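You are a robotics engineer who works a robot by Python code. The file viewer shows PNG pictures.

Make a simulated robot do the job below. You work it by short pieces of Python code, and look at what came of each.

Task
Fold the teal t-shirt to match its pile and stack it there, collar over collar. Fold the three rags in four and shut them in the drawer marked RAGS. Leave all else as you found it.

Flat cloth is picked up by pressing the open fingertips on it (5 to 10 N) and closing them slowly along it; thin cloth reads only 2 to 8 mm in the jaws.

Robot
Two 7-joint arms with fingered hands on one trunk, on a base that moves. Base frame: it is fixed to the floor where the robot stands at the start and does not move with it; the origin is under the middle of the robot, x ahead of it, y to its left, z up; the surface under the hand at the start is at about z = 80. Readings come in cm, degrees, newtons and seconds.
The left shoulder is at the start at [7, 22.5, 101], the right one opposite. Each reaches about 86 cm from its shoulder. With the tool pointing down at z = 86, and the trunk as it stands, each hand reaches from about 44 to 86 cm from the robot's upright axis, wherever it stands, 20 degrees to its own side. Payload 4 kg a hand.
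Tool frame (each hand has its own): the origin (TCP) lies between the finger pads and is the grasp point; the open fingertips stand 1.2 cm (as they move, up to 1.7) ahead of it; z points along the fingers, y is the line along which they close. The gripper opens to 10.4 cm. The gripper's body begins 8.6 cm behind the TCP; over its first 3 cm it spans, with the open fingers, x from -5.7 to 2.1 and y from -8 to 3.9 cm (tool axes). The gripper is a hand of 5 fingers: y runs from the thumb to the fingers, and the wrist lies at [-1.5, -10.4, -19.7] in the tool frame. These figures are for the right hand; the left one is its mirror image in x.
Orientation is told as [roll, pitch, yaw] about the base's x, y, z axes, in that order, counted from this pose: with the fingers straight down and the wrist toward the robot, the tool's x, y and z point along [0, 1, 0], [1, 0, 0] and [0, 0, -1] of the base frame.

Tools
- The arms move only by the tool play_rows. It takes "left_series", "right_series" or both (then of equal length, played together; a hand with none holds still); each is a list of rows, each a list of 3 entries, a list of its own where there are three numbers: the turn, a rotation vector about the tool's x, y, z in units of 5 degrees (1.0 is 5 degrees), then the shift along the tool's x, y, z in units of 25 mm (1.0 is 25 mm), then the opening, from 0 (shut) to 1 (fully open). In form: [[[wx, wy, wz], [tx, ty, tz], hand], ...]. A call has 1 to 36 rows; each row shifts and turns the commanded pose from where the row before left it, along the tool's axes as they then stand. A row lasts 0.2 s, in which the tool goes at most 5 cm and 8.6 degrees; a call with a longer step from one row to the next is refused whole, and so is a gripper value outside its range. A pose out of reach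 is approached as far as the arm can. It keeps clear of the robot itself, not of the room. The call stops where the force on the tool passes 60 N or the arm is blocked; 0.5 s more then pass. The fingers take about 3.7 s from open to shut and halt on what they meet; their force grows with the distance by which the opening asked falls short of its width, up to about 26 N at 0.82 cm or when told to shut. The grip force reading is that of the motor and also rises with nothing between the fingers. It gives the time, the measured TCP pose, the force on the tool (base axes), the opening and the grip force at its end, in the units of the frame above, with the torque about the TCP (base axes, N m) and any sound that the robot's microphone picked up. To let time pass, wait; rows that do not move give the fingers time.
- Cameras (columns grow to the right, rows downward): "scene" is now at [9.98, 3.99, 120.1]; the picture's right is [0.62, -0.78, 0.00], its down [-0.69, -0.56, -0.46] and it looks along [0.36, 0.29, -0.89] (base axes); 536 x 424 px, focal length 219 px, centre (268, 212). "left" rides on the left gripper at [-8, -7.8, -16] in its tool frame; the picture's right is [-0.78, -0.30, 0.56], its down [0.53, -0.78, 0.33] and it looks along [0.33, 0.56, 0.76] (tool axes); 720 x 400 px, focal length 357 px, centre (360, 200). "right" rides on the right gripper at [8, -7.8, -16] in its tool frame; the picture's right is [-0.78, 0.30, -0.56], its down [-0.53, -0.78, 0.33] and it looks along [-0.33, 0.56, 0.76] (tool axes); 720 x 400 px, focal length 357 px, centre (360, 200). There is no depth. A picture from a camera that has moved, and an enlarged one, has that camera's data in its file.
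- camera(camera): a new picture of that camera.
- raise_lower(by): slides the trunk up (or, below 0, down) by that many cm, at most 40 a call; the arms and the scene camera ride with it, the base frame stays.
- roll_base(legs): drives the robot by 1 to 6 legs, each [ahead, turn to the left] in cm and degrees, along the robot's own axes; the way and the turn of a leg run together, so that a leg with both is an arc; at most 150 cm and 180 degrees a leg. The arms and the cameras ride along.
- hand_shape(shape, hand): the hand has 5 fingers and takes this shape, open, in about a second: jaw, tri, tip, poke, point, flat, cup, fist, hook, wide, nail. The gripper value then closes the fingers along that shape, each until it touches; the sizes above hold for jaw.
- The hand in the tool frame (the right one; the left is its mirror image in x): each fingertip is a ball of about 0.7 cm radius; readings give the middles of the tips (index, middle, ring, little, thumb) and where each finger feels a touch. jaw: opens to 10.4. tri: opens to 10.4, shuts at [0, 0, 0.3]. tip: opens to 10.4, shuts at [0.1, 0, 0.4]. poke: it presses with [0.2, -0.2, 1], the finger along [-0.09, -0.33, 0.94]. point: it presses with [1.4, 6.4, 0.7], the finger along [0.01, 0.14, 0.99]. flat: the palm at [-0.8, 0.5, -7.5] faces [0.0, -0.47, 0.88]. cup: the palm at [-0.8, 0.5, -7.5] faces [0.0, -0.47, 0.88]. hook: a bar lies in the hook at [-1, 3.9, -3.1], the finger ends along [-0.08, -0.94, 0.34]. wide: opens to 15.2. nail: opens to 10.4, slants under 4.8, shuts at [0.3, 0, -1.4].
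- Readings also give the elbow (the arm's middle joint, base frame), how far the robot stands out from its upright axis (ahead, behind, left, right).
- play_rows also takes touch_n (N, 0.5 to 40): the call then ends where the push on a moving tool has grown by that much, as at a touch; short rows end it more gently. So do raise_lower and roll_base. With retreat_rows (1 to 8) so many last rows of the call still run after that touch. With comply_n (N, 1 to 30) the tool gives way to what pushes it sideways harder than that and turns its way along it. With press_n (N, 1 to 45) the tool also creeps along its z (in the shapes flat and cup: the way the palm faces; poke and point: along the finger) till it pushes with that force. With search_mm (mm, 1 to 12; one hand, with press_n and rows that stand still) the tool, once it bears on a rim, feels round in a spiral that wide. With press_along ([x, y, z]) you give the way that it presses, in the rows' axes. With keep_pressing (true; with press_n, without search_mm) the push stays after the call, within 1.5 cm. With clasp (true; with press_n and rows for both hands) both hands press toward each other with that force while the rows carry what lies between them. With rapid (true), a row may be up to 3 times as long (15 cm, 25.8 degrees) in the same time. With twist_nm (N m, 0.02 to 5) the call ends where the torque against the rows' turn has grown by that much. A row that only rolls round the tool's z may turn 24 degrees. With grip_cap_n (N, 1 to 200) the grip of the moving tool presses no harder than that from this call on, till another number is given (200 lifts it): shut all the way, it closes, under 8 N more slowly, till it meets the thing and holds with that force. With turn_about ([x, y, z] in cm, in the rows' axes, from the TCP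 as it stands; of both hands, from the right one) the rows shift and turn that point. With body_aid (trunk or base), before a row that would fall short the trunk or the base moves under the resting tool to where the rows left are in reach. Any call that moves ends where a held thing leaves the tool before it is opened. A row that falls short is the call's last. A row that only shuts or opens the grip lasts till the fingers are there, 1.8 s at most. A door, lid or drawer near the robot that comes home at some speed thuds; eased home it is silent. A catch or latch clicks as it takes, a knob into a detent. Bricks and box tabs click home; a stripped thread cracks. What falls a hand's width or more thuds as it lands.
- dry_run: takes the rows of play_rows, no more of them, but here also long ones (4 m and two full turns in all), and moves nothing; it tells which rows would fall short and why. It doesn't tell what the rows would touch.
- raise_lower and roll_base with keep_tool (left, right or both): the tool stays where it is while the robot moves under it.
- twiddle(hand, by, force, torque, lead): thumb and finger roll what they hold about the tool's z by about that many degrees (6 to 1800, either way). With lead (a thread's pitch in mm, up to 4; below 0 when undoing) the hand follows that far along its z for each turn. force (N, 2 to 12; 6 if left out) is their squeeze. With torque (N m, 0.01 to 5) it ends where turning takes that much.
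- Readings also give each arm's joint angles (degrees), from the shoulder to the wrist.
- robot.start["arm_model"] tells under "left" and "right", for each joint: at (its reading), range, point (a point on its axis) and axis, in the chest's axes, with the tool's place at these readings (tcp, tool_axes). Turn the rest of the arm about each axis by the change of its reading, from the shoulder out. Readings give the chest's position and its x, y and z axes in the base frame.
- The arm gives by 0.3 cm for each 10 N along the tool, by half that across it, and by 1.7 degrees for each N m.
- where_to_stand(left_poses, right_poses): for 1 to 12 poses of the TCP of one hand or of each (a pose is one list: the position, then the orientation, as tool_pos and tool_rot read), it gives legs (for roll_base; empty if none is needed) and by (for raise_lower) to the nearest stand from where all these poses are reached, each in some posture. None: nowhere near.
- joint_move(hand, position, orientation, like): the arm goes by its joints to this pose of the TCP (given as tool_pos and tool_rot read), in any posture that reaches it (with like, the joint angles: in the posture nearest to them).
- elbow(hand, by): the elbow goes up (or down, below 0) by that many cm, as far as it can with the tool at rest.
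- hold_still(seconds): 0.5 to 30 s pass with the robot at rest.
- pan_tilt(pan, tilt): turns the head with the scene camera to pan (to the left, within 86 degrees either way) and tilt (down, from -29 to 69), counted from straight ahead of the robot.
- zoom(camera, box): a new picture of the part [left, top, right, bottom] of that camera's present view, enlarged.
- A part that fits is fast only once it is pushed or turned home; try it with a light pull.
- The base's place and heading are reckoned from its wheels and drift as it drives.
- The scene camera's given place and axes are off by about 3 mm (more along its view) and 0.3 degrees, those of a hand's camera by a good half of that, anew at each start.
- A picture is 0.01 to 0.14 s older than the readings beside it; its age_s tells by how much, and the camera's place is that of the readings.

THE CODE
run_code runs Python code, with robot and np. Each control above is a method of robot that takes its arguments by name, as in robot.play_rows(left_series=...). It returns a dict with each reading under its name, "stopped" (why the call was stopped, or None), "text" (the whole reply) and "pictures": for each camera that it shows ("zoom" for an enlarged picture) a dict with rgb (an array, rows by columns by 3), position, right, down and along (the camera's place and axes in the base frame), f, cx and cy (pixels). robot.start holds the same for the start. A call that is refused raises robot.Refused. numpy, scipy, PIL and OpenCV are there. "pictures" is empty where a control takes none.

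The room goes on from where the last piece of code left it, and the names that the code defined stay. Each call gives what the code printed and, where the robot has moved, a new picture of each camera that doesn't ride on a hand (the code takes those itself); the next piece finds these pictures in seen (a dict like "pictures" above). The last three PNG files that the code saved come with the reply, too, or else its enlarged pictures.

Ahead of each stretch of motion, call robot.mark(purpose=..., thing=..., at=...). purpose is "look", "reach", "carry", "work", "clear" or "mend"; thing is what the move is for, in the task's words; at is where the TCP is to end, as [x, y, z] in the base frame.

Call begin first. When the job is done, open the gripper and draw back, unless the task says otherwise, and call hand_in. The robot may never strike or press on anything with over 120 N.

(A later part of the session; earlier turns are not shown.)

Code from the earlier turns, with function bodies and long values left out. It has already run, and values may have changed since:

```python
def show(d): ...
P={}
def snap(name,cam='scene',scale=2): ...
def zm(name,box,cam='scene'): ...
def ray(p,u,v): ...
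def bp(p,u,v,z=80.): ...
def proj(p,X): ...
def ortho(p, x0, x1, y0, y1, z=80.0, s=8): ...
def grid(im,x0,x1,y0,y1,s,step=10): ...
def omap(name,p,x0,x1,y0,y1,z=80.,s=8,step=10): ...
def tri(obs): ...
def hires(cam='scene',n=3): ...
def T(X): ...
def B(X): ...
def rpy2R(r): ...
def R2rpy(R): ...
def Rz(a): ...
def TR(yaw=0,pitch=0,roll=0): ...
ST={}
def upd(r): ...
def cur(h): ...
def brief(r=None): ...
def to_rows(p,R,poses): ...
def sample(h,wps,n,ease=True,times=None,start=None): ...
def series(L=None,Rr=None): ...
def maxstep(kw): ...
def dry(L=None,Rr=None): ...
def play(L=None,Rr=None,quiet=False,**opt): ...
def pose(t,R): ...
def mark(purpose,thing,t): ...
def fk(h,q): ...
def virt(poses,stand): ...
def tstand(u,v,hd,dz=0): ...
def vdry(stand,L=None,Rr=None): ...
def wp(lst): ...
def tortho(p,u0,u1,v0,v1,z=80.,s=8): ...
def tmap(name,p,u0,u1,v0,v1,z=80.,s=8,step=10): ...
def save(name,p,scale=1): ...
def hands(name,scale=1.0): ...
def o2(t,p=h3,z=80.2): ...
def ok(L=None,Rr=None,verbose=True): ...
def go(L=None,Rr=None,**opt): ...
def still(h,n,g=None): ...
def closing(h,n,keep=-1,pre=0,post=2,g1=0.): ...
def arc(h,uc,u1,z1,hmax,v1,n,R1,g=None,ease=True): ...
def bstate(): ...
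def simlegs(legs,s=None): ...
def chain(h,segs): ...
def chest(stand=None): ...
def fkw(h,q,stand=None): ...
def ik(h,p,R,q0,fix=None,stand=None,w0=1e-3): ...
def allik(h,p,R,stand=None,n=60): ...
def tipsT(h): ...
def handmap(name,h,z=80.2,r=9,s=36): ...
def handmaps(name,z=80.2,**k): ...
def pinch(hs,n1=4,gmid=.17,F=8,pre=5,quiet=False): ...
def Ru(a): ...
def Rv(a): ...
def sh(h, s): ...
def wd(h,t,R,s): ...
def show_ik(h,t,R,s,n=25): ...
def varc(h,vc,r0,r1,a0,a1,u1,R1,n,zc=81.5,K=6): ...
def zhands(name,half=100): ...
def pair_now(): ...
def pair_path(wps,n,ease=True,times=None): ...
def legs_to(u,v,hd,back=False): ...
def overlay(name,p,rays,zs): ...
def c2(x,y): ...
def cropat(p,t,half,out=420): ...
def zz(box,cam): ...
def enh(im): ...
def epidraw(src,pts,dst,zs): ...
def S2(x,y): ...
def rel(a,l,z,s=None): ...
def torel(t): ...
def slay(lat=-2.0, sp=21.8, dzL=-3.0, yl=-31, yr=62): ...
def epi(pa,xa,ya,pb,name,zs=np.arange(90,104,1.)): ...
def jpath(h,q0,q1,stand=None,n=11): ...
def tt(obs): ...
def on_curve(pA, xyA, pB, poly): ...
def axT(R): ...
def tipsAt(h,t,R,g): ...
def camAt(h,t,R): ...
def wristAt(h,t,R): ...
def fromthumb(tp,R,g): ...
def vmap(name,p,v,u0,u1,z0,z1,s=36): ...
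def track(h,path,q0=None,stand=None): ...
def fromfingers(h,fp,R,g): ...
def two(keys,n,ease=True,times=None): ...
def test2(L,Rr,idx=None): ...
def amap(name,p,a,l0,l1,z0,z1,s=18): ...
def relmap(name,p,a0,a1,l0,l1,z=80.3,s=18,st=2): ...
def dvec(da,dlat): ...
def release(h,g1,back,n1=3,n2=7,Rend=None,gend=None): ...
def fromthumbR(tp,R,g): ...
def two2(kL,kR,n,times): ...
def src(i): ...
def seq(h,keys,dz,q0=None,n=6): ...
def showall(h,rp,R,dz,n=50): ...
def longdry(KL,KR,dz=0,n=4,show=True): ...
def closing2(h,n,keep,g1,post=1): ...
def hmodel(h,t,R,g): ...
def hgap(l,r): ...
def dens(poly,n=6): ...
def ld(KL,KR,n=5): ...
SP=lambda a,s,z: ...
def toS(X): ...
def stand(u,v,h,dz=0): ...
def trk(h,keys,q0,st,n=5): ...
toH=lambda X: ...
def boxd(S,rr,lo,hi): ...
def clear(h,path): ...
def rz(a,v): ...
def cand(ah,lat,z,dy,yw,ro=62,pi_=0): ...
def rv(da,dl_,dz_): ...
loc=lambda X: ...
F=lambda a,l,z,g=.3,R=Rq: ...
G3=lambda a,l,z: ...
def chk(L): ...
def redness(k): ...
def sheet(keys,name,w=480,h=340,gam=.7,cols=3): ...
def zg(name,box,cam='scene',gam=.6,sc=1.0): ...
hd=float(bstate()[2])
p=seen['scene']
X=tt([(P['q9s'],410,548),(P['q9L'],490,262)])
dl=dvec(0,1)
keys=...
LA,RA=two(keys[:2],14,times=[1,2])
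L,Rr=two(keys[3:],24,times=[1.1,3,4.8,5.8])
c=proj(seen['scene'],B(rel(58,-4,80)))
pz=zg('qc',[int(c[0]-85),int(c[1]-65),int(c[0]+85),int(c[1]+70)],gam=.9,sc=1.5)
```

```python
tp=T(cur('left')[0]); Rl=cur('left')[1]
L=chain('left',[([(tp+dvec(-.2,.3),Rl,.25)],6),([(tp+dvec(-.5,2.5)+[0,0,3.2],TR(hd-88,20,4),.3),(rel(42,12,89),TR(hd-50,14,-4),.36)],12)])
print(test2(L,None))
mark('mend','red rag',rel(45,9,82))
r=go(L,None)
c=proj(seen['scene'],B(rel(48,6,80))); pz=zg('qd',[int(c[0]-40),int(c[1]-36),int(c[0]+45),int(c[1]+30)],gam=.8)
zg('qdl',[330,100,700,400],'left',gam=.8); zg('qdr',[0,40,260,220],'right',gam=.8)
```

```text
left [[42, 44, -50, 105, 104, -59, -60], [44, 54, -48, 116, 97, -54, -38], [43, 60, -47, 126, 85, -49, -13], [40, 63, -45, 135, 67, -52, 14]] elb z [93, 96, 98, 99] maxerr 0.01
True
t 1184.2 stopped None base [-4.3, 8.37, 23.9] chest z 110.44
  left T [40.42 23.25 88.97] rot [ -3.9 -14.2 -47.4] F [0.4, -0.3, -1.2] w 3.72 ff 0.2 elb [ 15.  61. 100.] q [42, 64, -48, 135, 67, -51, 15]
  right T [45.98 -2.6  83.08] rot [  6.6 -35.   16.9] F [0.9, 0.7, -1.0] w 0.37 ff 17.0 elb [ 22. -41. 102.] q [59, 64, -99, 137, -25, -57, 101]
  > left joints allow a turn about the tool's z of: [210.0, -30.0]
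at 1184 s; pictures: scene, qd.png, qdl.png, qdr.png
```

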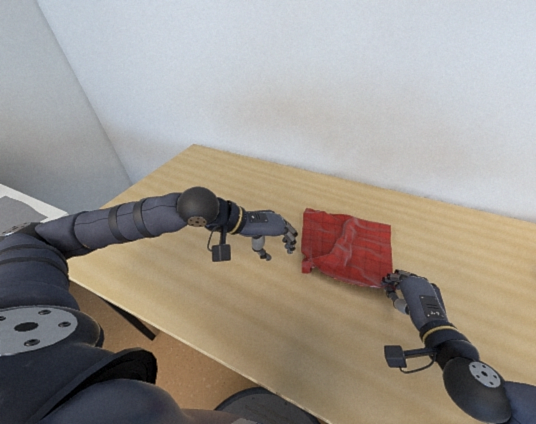

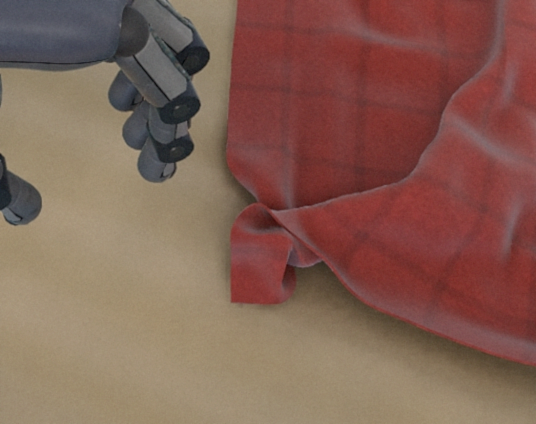

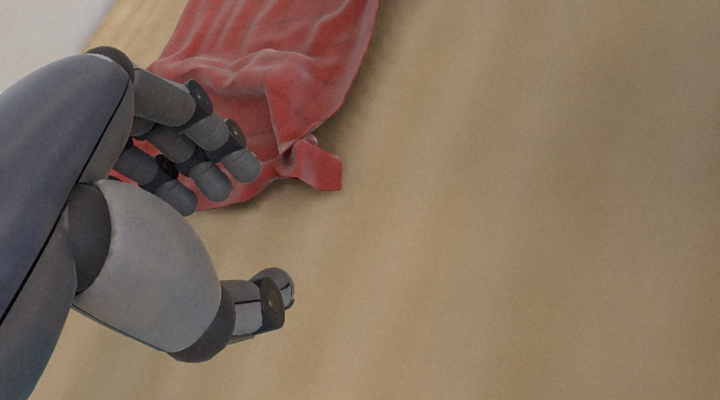

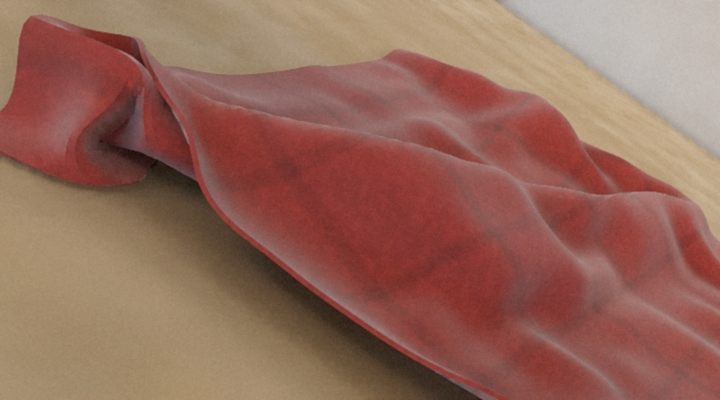

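```python
zg('qe_s',[294,252,324,280],gam=.65,sc=1.5); zg('qe_l',[455,160,555,235],'left',gam=.65,sc=1.4); zg('qe_r',[0,40,110,125],'right',gam=.65,sc=1.4)
```

```text
at 1184 s; pictures: qe_s.png, qe_l.png, qe_r.png
```

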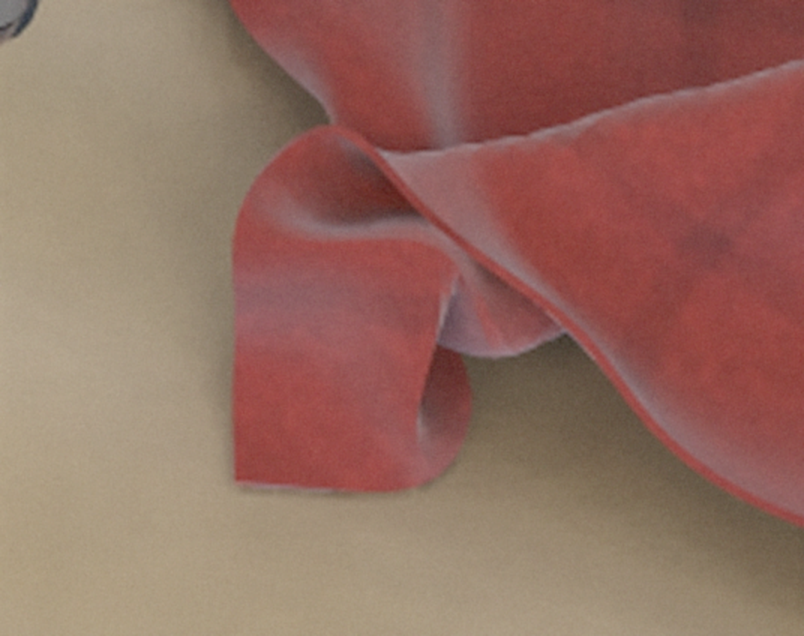

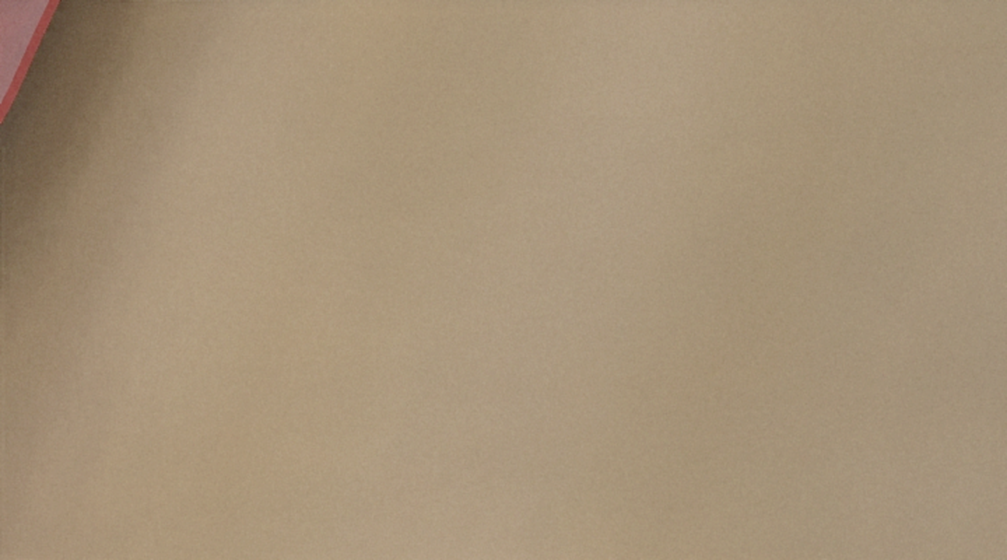

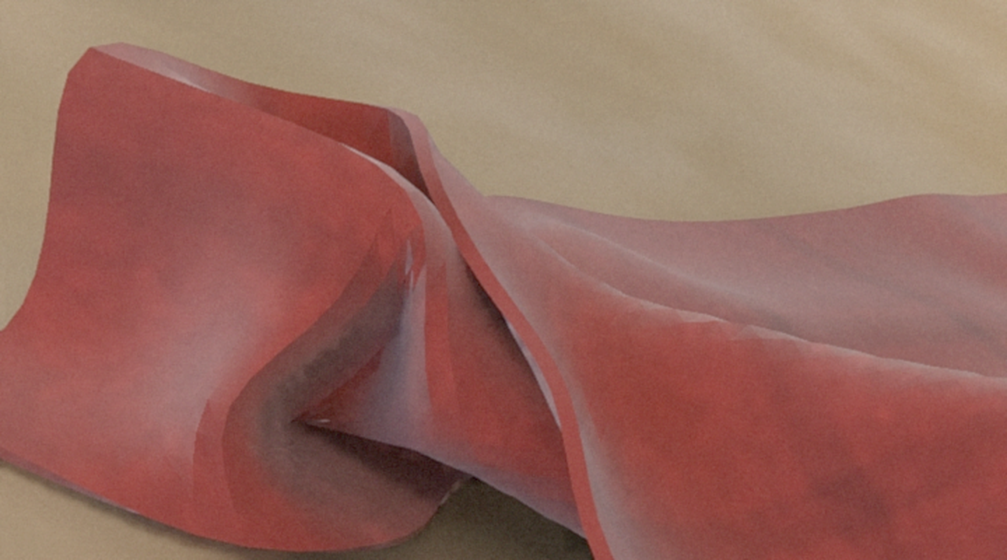

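```python
zg('qe_l',[455,200,525,260],'left',gam=.65,sc=1.4)
S_,R_,L_=P['qe_s'],P['qe_r'],P['qdl']
s_=lambda x,y:(S_,x/1.5,y/1.5); r_=lambda x,y:(R_,x/1.4,y/1.4)
for nm,obs in [('tip',[s_(236,483),(L_,341,190)]),('arch',[s_(332,128),r_(402,110)]),('hump hem',[s_(236,235),r_(88,52)]),('hump in',[s_(455,265),r_(415,235)]),('near curl',[s_(420,487),(L_,341,160)])]:
    X=tt(obs); print(nm,torel(X[0]).round(1),np.round(X[1],0).tolist())
```

```text
tip [44.3  6.1 80.2] [[-0.0, 0.0], [-0.0, -0.0]]
arch [47.8  6.2 82.4] [[-3.0, 3.0], [6.0, -1.0]]
hump hem [46.   6.9 82.3] [[-6.0, 6.0], [17.0, -2.0]]
hump in [46.6  4.4 82.3] [[-5.0, 6.0], [14.0, -2.0]]
near curl [45.   4.1 80.3] [[-0.0, 1.0], [-0.0, -0.0]]
at 1184 s; pictures: qe_l.png
```

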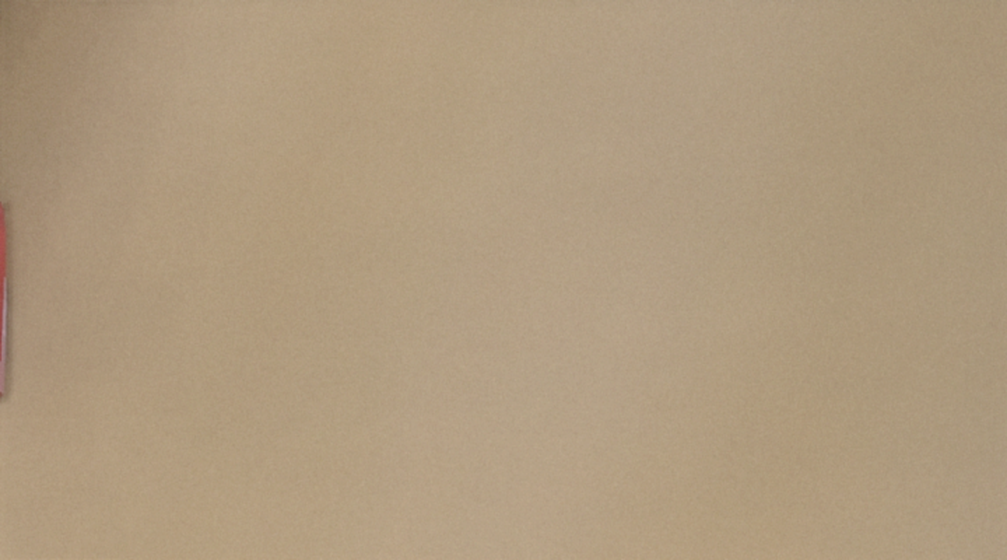

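```python
RF=TR(hd-86,38,12); gF=.27
F=lambda a,l,z,g=gF,R=None:(fromthumb(rel(a,l,z),RF if R is None else R,g),RF if R is None else R,g)
L=chain('left',[([(rel(44,10.5,85.5),TR(hd-72,28,6),.3),F(45.9,9.6,81.3)],12),([F(46.0,8.0,80.95)],3)])
print(test2(L,None),[round(float((lambda s:(s[0][:,2]-s[1]).min())(hmodel('left',T(p),R,g))),1) for p,R,g in L][-5:])
r=go(L,None)
print([torel(t).round(1).tolist() for t in tipsT('left')])
zg('qf_l',[330,200,480,330],'left',gam=.65); zg('qf_s',[284,245,324,282],gam=.65)
```

```text
left [[37, 66, -49, 130, 76, -37, -9], [32, 62, -48, 122, 97, -31, -43], [24, 51, -40, 110, 116, -40, -76], [25, 49, -42, 110, 113, -38, -74]] elb z [99, 96, 91, 90] maxerr 0.01
True [81.1, 80.5, 80.4, 80.3, 80.2]
t 1187.7 stopped None base [-4.3, 8.37, 23.9] chest z 110.47
  left T [44.67 18.02 82.57] rot [ 11.9 -38.  -83.4] F [-0.1, -0.5, 1.0] w 2.76 ff 0.0 elb [15. 57. 92.] q [27, 50, -45, 110, 116, -36, -75]
  right T [45.97 -2.59 83.09] rot [  6.6 -35.   16.9] F [0.4, 1.1, -0.1] w 0.37 ff 17.4 elb [ 22. -41. 102.] q [58, 64, -99, 137, -26, -57, 101]
  > left_touch: [-, -, -, -, [-0.28, -2.48, 1.19]]
  > left joints allow a turn about the tool's z of: [250.0, -20.0]
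[[45.7, 4.5, 83.4], [47.3, 4.9, 83.8], [48.9, 5.3, 84.3], [49.8, 6.0, 85.6], [45.9, 8.1, 81.0]]
at 1188 s; pictures: scene, qf_l.png, qf_s.png
```

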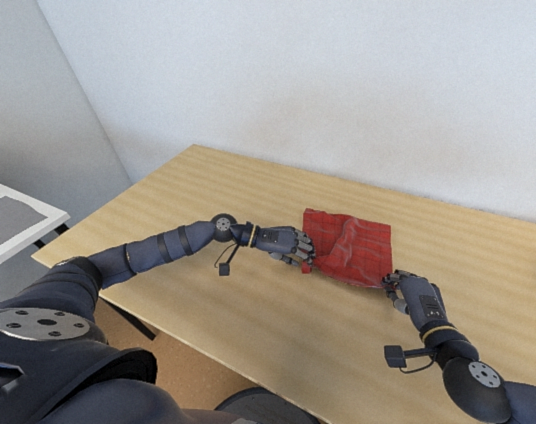

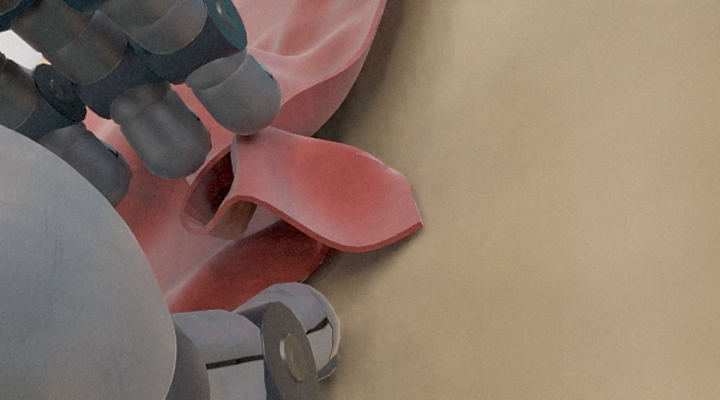

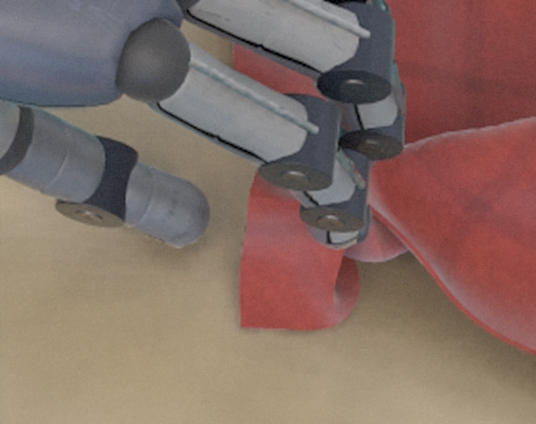

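```python
L=chain('left',[([F(45.8,5.7,81.0,.25)],5),([(rel(45.6,4.8,81.7),RF,0)],6)]); L+=[L[-1]]*2
r=go(L,None,grip_cap_n=17)
print(np.round(ST['left_fingertips'],2)[[0,1,4]].tolist())
zg('qg_l',[330,200,480,330],'left',gam=.65); zg('qg_s',[288,245,328,282],gam=.65); zg('qg_r',[0,20,130,130],'right',gam=.65)
```

```text
t 1190.8 stopped None base [-4.3, 8.37, 23.9] chest z 110.47
  left T [44.37 16.27 81.74] rot [ 11.9 -38.  -83.4] F [0.5, -3.2, 1.7] w 0.0 ff 17.0 elb [16. 56. 91.] q [28, 48, -47, 110, 113, -35, -73]
  right T [45.97 -2.58 83.08] rot [  6.7 -35.   16.9] F [0.1, 1.7, -0.2] w 0.37 ff 17.0 elb [ 22. -41. 102.] q [58, 64, -99, 137, -26, -57, 101]
  > left_mean force: [0.35, -2.39, 2.53]
  > left_touch: [-, -, -, -, [-0.29, -1.09, 1.31]]
  > right_mean force: [0.19, 1.47, -0.16]
  > left joints allow a turn about the tool's z of: [250.0, -20.0]
[[-0.74, 0.35, 0.34], [1.1, 0.3, 0.53], [-0.01, -0.72, 0.31]]
at 1191 s; pictures: scene, qg_l.png, qg_s.png, qg_r.png
```

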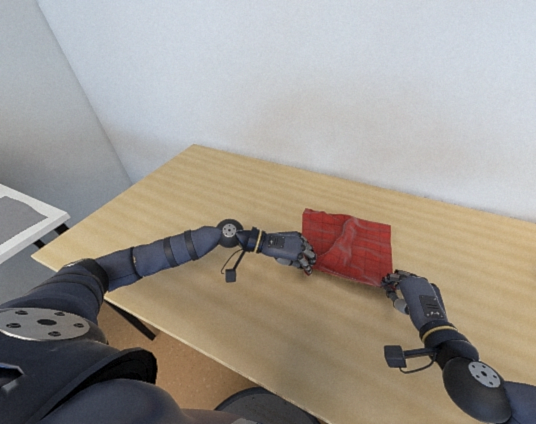

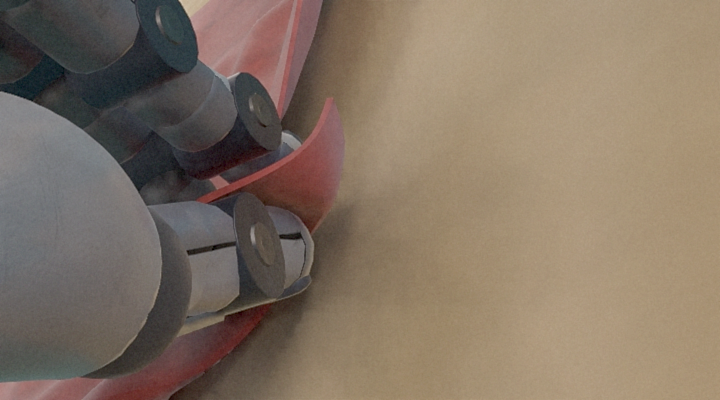

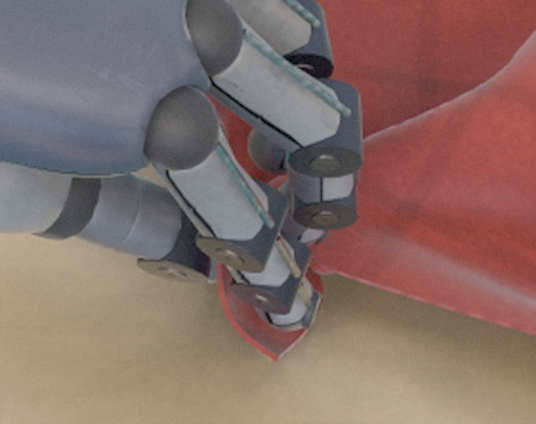

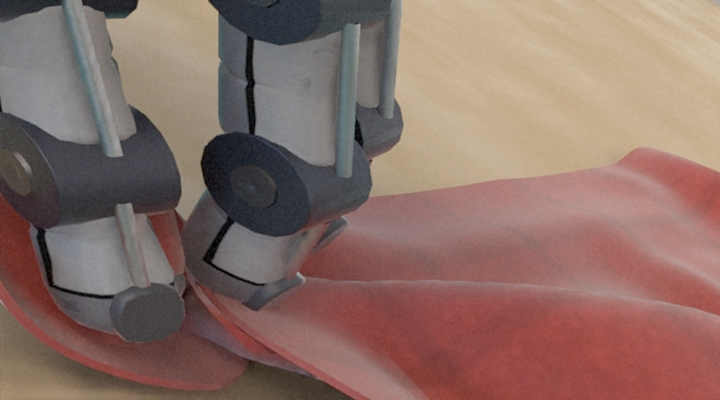

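```python
L=sample('left',[(rel(44.8,5.8,85),TR(hd-92,26,12),0),(rel(44.3,7.6,87.2),TR(hd-118,5,10),0),(rel(44.8,9.3,86),TR(hd-140,-12,6),0)],19)
print(test2(L,None))
r=go(L,None)
c=proj(seen['scene'],B(rel(50,2,82))); pz=zg('qh',[int(c[0]-55),int(c[1]-50),int(c[0]+60),int(c[1]+36)],gam=.8,sc=1.4)
zg('qh_l',[250,150,600,400],'left',gam=.7); zg('qh_r',[0,0,300,220],'right',gam=.7)
```

```text
left [[43, 51, -53, 114, 102, -46, -57], [57, 45, -58, 108, 104, -70, -63], [66, 38, -64, 104, 101, -87, -72], [69, 35, -67, 103, 98, -92, -77]] elb z [95, 97, 100, 101] maxerr 0.01
True
t 1195.9 stopped None base [-4.3, 8.37, 23.9] chest z 110.42
  left T [43.28 20.74 85.93] rot [   6.    11.9 -136.9] F [0.9, -1.6, -1.0] w 0.0 ff 7.9 elb [ 31.  51. 102.] q [70, 36, -69, 103, 99, -91, -77]
  right T [46.03 -2.61 83.09] rot [  6.7 -35.   16.9] F [0.7, 2.9, 1.2] w 0.38 ff 17.4 elb [ 22. -41. 102.] q [59, 64, -99, 137, -25, -57, 101]
  > left joints allow a turn about the tool's z of: [130.0, -150.0]
at 1196 s; pictures: scene, qh.png, qh_l.png, qh_r.png
```

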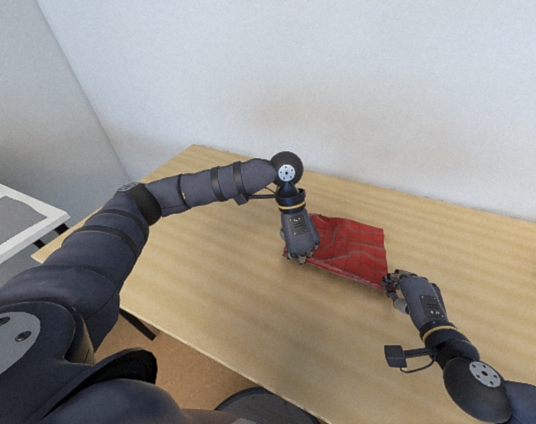

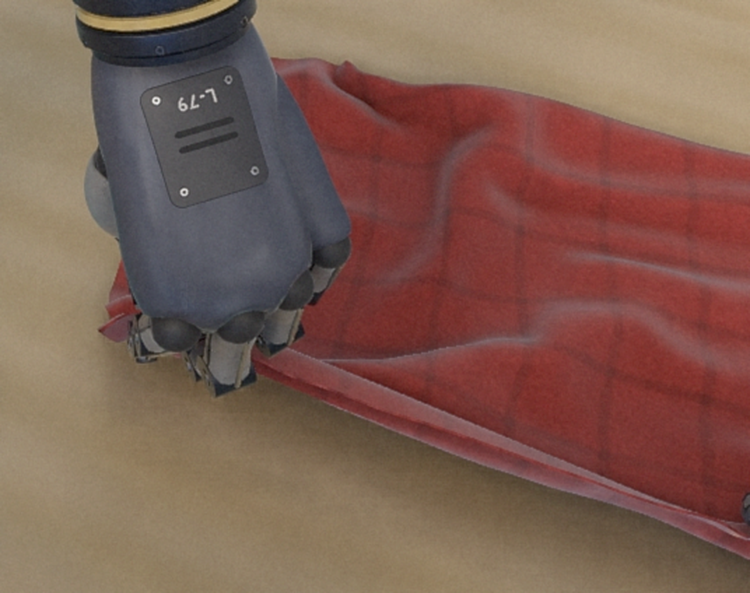

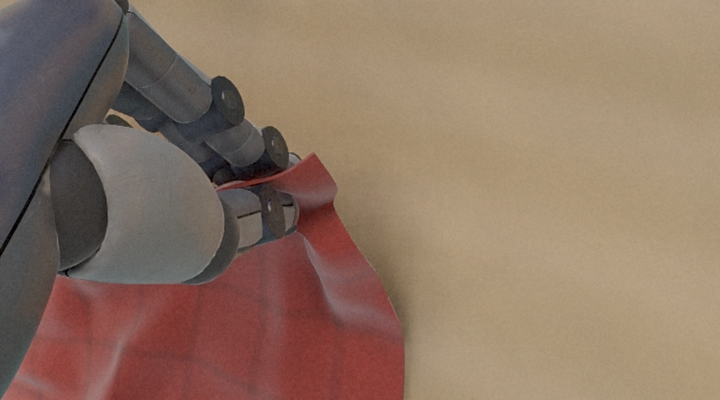

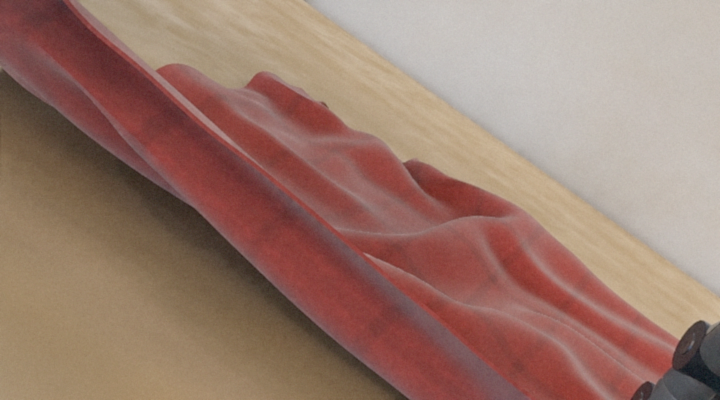

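```python
cl=-2.6; sp=23.4
K1=[(rel(47,cl,92),dl,sp,TR(hd-135,0,4),TR(hd+12,30,9)),(rel(49,cl,102),dl,sp,TR(hd-125,8,0),TR(hd+10,26,10)),(rel(48.5,cl,110.3),dl,sp,TR(hd-120,12,0),TR(hd+8,22,11))]
L,Rr=two(K1,18,times=[1.6,3.4,5])
print(test2(L,Rr))
ql=track('left',L)[-1][0]; qr=track('right',Rr)[-1][0]; s_=bstate(); st=stand(s_[0],s_[1],s_[2],0)
trk('left',[(rel(48.5,9.1,110.3),TR(hd-120,12,0)),(rel(47.5,9.1,106.3),TR(hd-120,12,0)),(rel(54,9.1,102),TR(hd-118,10,-4)),(rel(64.5,9.1,93.5),TR(hd-110,5,-8)),(rel(72,9.1,89),TR(hd-105,0,-10)),(rel(65,9.1,91.5),TR(hd-115,-5,-5)),(rel(55,9.1,85),TR(hd-135,-20,4)),(rel(52.5,9.1,82.8),TR(hd-140,-32,4))],ql,st)
```

```text
NOT OK ['right hand would fall short: row 7 (row 7: joint 4 at its end (1 is at the shoulder); short by 1.0 cm and 0.0 degrees; another posture of the arm reaches the last pose; with body_aid the robot looks for a place from which the rows are in reach)']
left [[72, 34, -65, 94, 108, -94, -77], [80, 31, -60, 83, 120, -100, -69], [86, 30, -57, 78, 126, -102, -61], [89, 30, -55, 77, 129, -102, -57]] elb z [102, 106, 109, 110] maxerr 0.0
right [[70, 67, -95, 143, -4, -58, 93], [89, 66, -87, 142, 31, -62, 83], [101, 63, -80, 137, 54, -68, 76], [107, 61, -77, 134, 64, -72, 73]] elb z [105, 110, 113, 115] maxerr 0.13
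False
  left [ 47.   20.7 110.3] [89, 30, -55, 76, 128, -102, -57] err 0.0 elb [ 34.  48. 111.] wr [ 55.  33. 127.]
  left [ 46.   20.7 106.3] [84, 33, -56, 83, 127, -98, -58] err 0.0 elb [ 33.  50. 108.] wr [ 54.  33. 123.]
  left [ 52.5  21.  102. ] [85, 24, -61, 63, 121, -103, -68] err 0.0 elb [ 35.  46. 109.] wr [ 61.  32. 119.]
  left [63.  21.5 93.5] [90, 0, -70, 7, 111, -106, -94] err 1.29 elb [ 38.  32. 111.] wr [ 69.  32. 112.]
  left [70.5 21.8 89. ] [88, 0, -72, 7, 107, -95, -92] err 6.76 elb [ 38.  32. 110.] wr [ 69.  31. 109.]
  left [63.5 21.5 91.5] [90, -3, -75, 7, 106, -103, -99] err 5.57 elb [ 38.  30. 111.] wr [ 69.  28. 112.]
  left [53.5 21.  85. ] [79, 25, -79, 80, 96, -89, -83] err 0.04 elb [ 35.  46. 105.] wr [ 56.  23. 107.]
  left [51.  20.9 82.8] [79, 27, -85, 93, 85, -86, -76] err 0.0 elb [ 34.  47. 105.] wr [ 50.  20. 105.]
at 1196 s; pictures: scene
```

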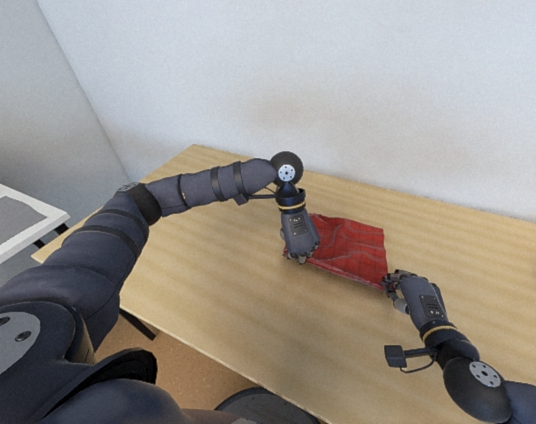

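```python
RL5=TR(hd-145,-32,4); RR5=TR(hd+14,42,5)
tl=np.array(rel(45.6,9.9,82.0)); tr_=np.array(rel(46.2,-14.2,82.0))
L=sample('left',[(tl,RL5,0)],9); Rr=sample('right',[(tr_,RR5,0)],9)
low=lambda h,pp: round(min(float((lambda s:(s[0][:,2]-s[1]).min())(hmodel(h,T(p),R,g))) for p,R,g in pp),1)
print(test2(L,Rr),low('left',L),low('right',Rr))
r=go(L,Rr)
c=proj(seen['scene'],B(rel(57,-2,80))); pz=zg('qi',[int(c[0]-85),int(c[1]-65),int(c[0]+85),int(c[1]+70)],gam=.9,sc=1.4)
zg('qi_l',[250,150,600,400],'left',gam=.7); zg('qi_r',[0,30,440,340],'right',gam=.7)
```

```text
left [[71, 35, -72, 105, 94, -91, -75], [71, 34, -74, 107, 88, -91, -74], [71, 33, -77, 109, 82, -91, -73], [71, 32, -79, 110, 79, -91, -72]] elb z [101, 101, 101, 101] maxerr 0.0
right [[57, 64, -99, 136, -30, -58, 103], [55, 63, -100, 136, -35, -59, 104], [53, 63, -100, 135, -39, -60, 106], [52, 62, -100, 134, -41, -61, 107]] elb z [101, 100, 99, 99] maxerr 0.0
True 80.5 80.5
t 1198.5 stopped None base [-4.3, 8.37, 23.9] chest z 110.48
  left T [44.13 21.41 82.06] rot [   3.8   32.3 -142.8] F [1.0, -1.7, -0.7] w 0.0 ff 17.1 elb [ 32.  49. 102.] q [71, 32, -79, 110, 79, -92, -72]
  right T [45.79 -2.57 82.  ] rot [  5.2 -42.   16.7] F [0.0, 3.6, 1.4] w 0.38 ff 16.6 elb [ 22. -41. 100.] q [53, 62, -102, 134, -41, -61, 107]
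  > left joints allow a turn about the tool's z of: [160.0, -210.0]
  > right joints allow a turn about the tool's z of: [120.0, -300.0]
at 1199 s; pictures: scene, qi.png, qi_l.png, qi_r.png
```

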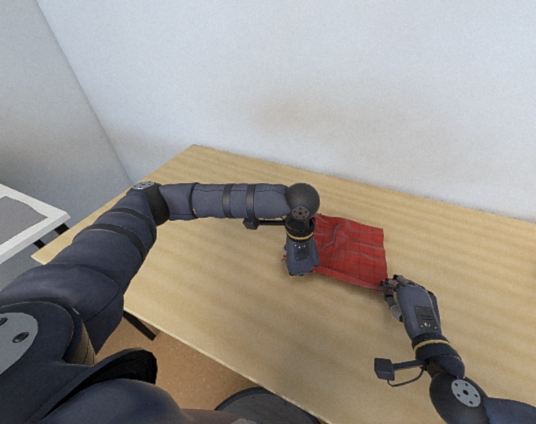

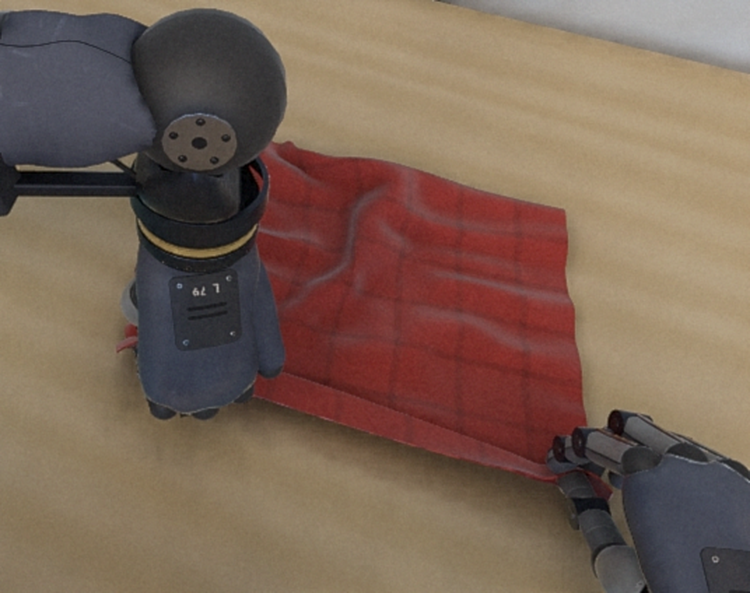

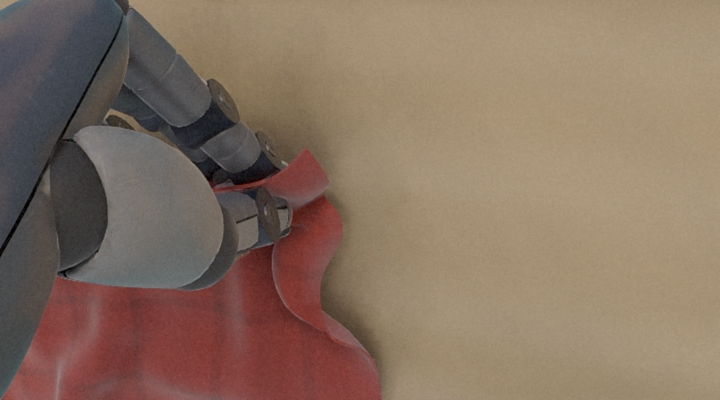

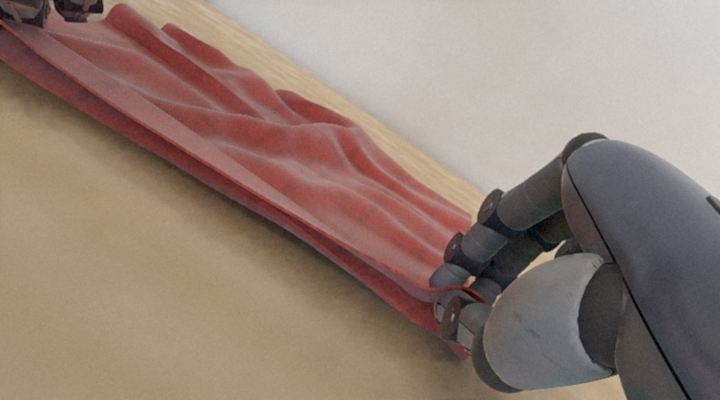

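```python
mark('mend','red rag',rel(42.2,-14.2,82))
r=robot.roll_base(legs=[[-4.5,0.]]); brief(r); print(bstate()); hd=float(bstate()[2])
p=robot.camera(camera='scene')['pictures']['scene']
c=proj(p,B(rel(57,-2,80))); pz=zg('qi',[int(c[0]-85),int(c[1]-65),int(c[0]+85),int(c[1]+70)],gam=.9,sc=1.4)
zg('qi_l',[250,150,600,400],'left',gam=.7); zg('qi_r',[0,30,440,340],'right',gam=.7)
```

```text
t 1200.4 stopped None base [-8.16, 6.09, 24.2] chest z 110.48
  left T [39.44 21.17 82.17] rot [   3.9   32.3 -142.7] F [1.5, -1.8, -1.1] w 0.0 ff 17.1 elb [ 27.  49. 102.] q [71, 32, -79, 110, 79, -92, -72]
  right T [41.14 -2.8  82.05] rot [  5.1 -42.2  16.7] F [-1.2, 2.9, 0.1] w 0.38 ff 17.9 elb [ 18. -41. 100.] q [53, 62, -102, 134, -42, -61, 108]
[-5.41  8.63  3.  ]
at 1201 s; pictures: scene, qi.png, qi_l.png, qi_r.png
```

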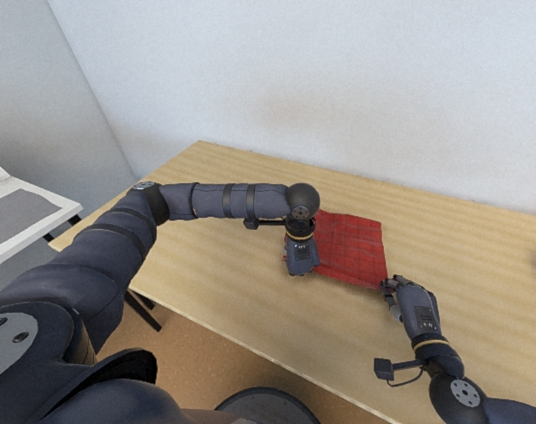

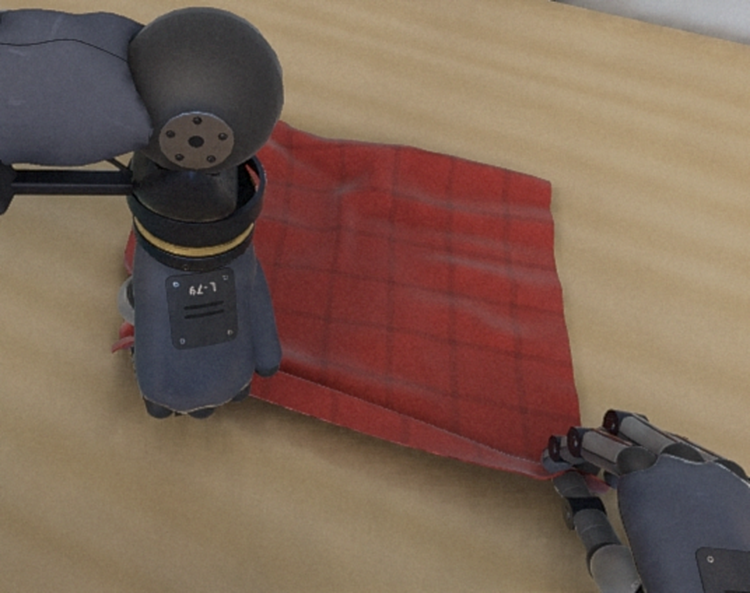

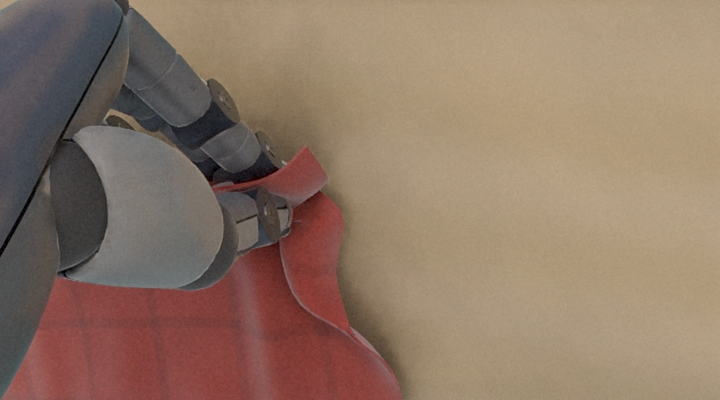

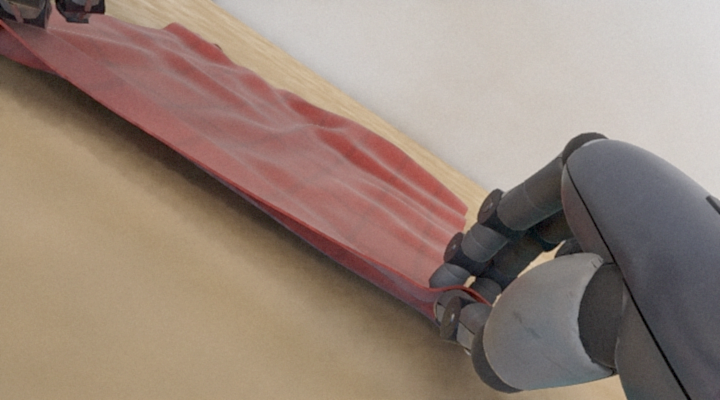

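```python
print(torel(tipsT('left')[4]),torel(T(cur('right')[0])))
Ra,Rb=TR(hd-143,-14,6),TR(hd-135,6,8)
Fq=lambda a,l,z,R,g:(fromthumb(rel(a,l,z),R,g),R,g)
L=chain('left',[([Fq(47.2,10.7,82.5,Ra,.2)],6),([Fq(48.3,10.5,81.5,Rb,.25)],4),([Fq(47.3,10.9,81.05,Rb,.25),Fq(44.5,12.3,80.95,Rb,.25),Fq(42.4,13.6,80.95,Rb,.25)],9),([(rel(41,13.5,84.5),TR(hd-125,8,6),.3)],4)])
print(test2(L,None),low('left',L))
mark('work','red rag',rel(41,13.5,84.5))
r=go(L,None,quiet=True)
tp=T(cur('right')[0]); Rr_=cur('right')[1]
L=sample('left',[(rel(50,14,90),TR(hd-75,8,0),.38),(rel(63,13,89),TR(hd-30,4,-4),.42)],22)
Rr=release('right',.2,[dvec(-3.2,-2.4)+[0,0,.1],dvec(0,-1)+[0,0,5]],4,9); Rr+=sample('right',[(rel(53,-16,90),TR(hd+18,22,4),.34),(rel(63,-14,89),TR(hd+22,6,4),.42)],12,start=Rr[-1],ease=False)
L+=[L[-1]]*3
print(test2(L,Rr),low('right',Rr))
mark('reach','red rag',rel(71,-12,82))
r=go(L,Rr)
c=proj(seen['scene'],B(rel(57,-2,80))); pz=zg('qj',[int(c[0]-85),int(c[1]-65),int(c[0]+85),int(c[1]+70)],gam=.9,sc=1.4)
relmap('qjm',pz,38,78,-22,18,80.3,18)
hands('qj_h')
```

```text
[46.31 10.28 82.34] [ 45.89 -13.85  82.05]
left [[68, 34, -72, 100, 95, -89, -82], [60, 37, -65, 91, 109, -86, -89], [57, 44, -64, 101, 110, -84, -87], [57, 50, -61, 105, 113, -81, -78]] elb z [100, 97, 97, 99] maxerr 0.0
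True 80.2
NOT OK ['right hand would fall short: row 13 (row 13: joint 4 at its end (1 is at the shoulder); short by 0.8 cm and 0.0 degrees; another posture of the arm reaches the last pose; with body_aid the robot looks for a place from which the rows are in reach)']
left [[60, 54, -58, 107, 110, -71, -55], [64, 53, -61, 106, 93, -60, -21], [69, 43, -65, 95, 69, -60, 14], [70, 40, -65, 92, 66, -61, 20]] elb z [100, 102, 102, 102] maxerr 0.0
right [[52, 68, -103, 138, -46, -61, 109], [57, 74, -100, 144, -38, -57, 106], [84, 65, -98, 131, 23, -47, 77], [94, 44, -101, 96, 68, -44, 43]] elb z [101, 104, 108, 111] maxerr 0.55
False 80.3
NOT OK ['right hand would fall short: row 13 (row 13: joint 4 at its end (1 is at the shoulder); short by 0.8 cm and 0.0 degrees; another posture of the arm reaches the last pose; with body_aid the robot looks for a place from which the rows are in reach)']
Traceback (most recent call last):
  File "code506", line 14, in <module>
    r=go(L,Rr)
  File "code13", line 9, in go
    if not ok(L,Rr): raise RuntimeError('dry run failed')
                     ^^^^^^^^^^^^^^^^^^^^^^^^^^^^^^^^^^^^
RuntimeError: dry run failed
at 1208 s; pictures: scene
```

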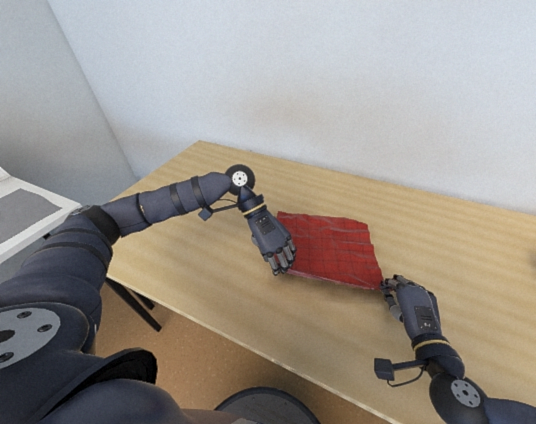

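```python
Rr=release('right',.2,[dvec(-2.4,-3.0)+[0,0,.1],dvec(1.5,-2)+[0,0,4.5]],4,9,Rend=TR(hd+20,32,5)); Rr+=sample('right',[(rel(54,-16,90),TR(hd+20,20,4),.34),(rel(63,-12,89),TR(hd+24,6,4),.42)],12,start=Rr[-1],ease=False)
L=sample('left',[(rel(50,15,90),TR(hd-75,8,0),.38),(rel(63,15,89),TR(hd-26,4,-4),.42)],25)
print(test2(L,Rr),low('right',Rr))
r=go(L,Rr)
c=proj(seen['scene'],B(rel(57,0,80))); pz=zg('qj',[int(c[0]-85),int(c[1]-65),int(c[0]+85),int(c[1]+70)],gam=.9,sc=1.4)
relmap('qjm',pz,38,78,-20,20,80.3,18)
hands('qj_h')
```

```text
left [[59, 54, -58, 107, 111, -72, -59], [63, 55, -59, 106, 99, -62, -30], [67, 49, -63, 101, 77, -59, 5], [69, 42, -65, 94, 64, -62, 24]] elb z [100, 102, 102, 102] maxerr 0.0
right [[52, 69, -102, 137, -46, -59, 110], [69, 79, -99, 140, -12, -39, 94], [90, 62, -101, 124, 34, -43, 69], [96, 42, -104, 95, 69, -42, 43]] elb z [101, 107, 110, 112] maxerr 0.01
True 80.3
t 1214.7 stopped None base [-8.15, 6.09, 24.2] chest z 110.33
  left T [56.71 26.91 88.9 ] rot [ -3.5  -3.8 -23.2] F [-0.3, -0.9, -0.1] w 4.05 ff 0.0 elb [ 24.  54. 103.] q [71, 43, -67, 94, 64, -61, 24]
  right T [58.1  -0.12 88.88] rot [ 4.4 -6.  26.9] F [-0.3, 0.8, -0.5] w 4.27 ff 0.1 elb [ 30. -32. 113.] q [97, 42, -106, 96, 70, -41, 43]
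  > left joints allow a turn about the tool's z of: [110.0, -160.0]
  > right joints allow a turn about the tool's z of: [160.0, -120.0]
at 1215 s; pictures: scene, qj.png, qjm.png, qj_h.png
```

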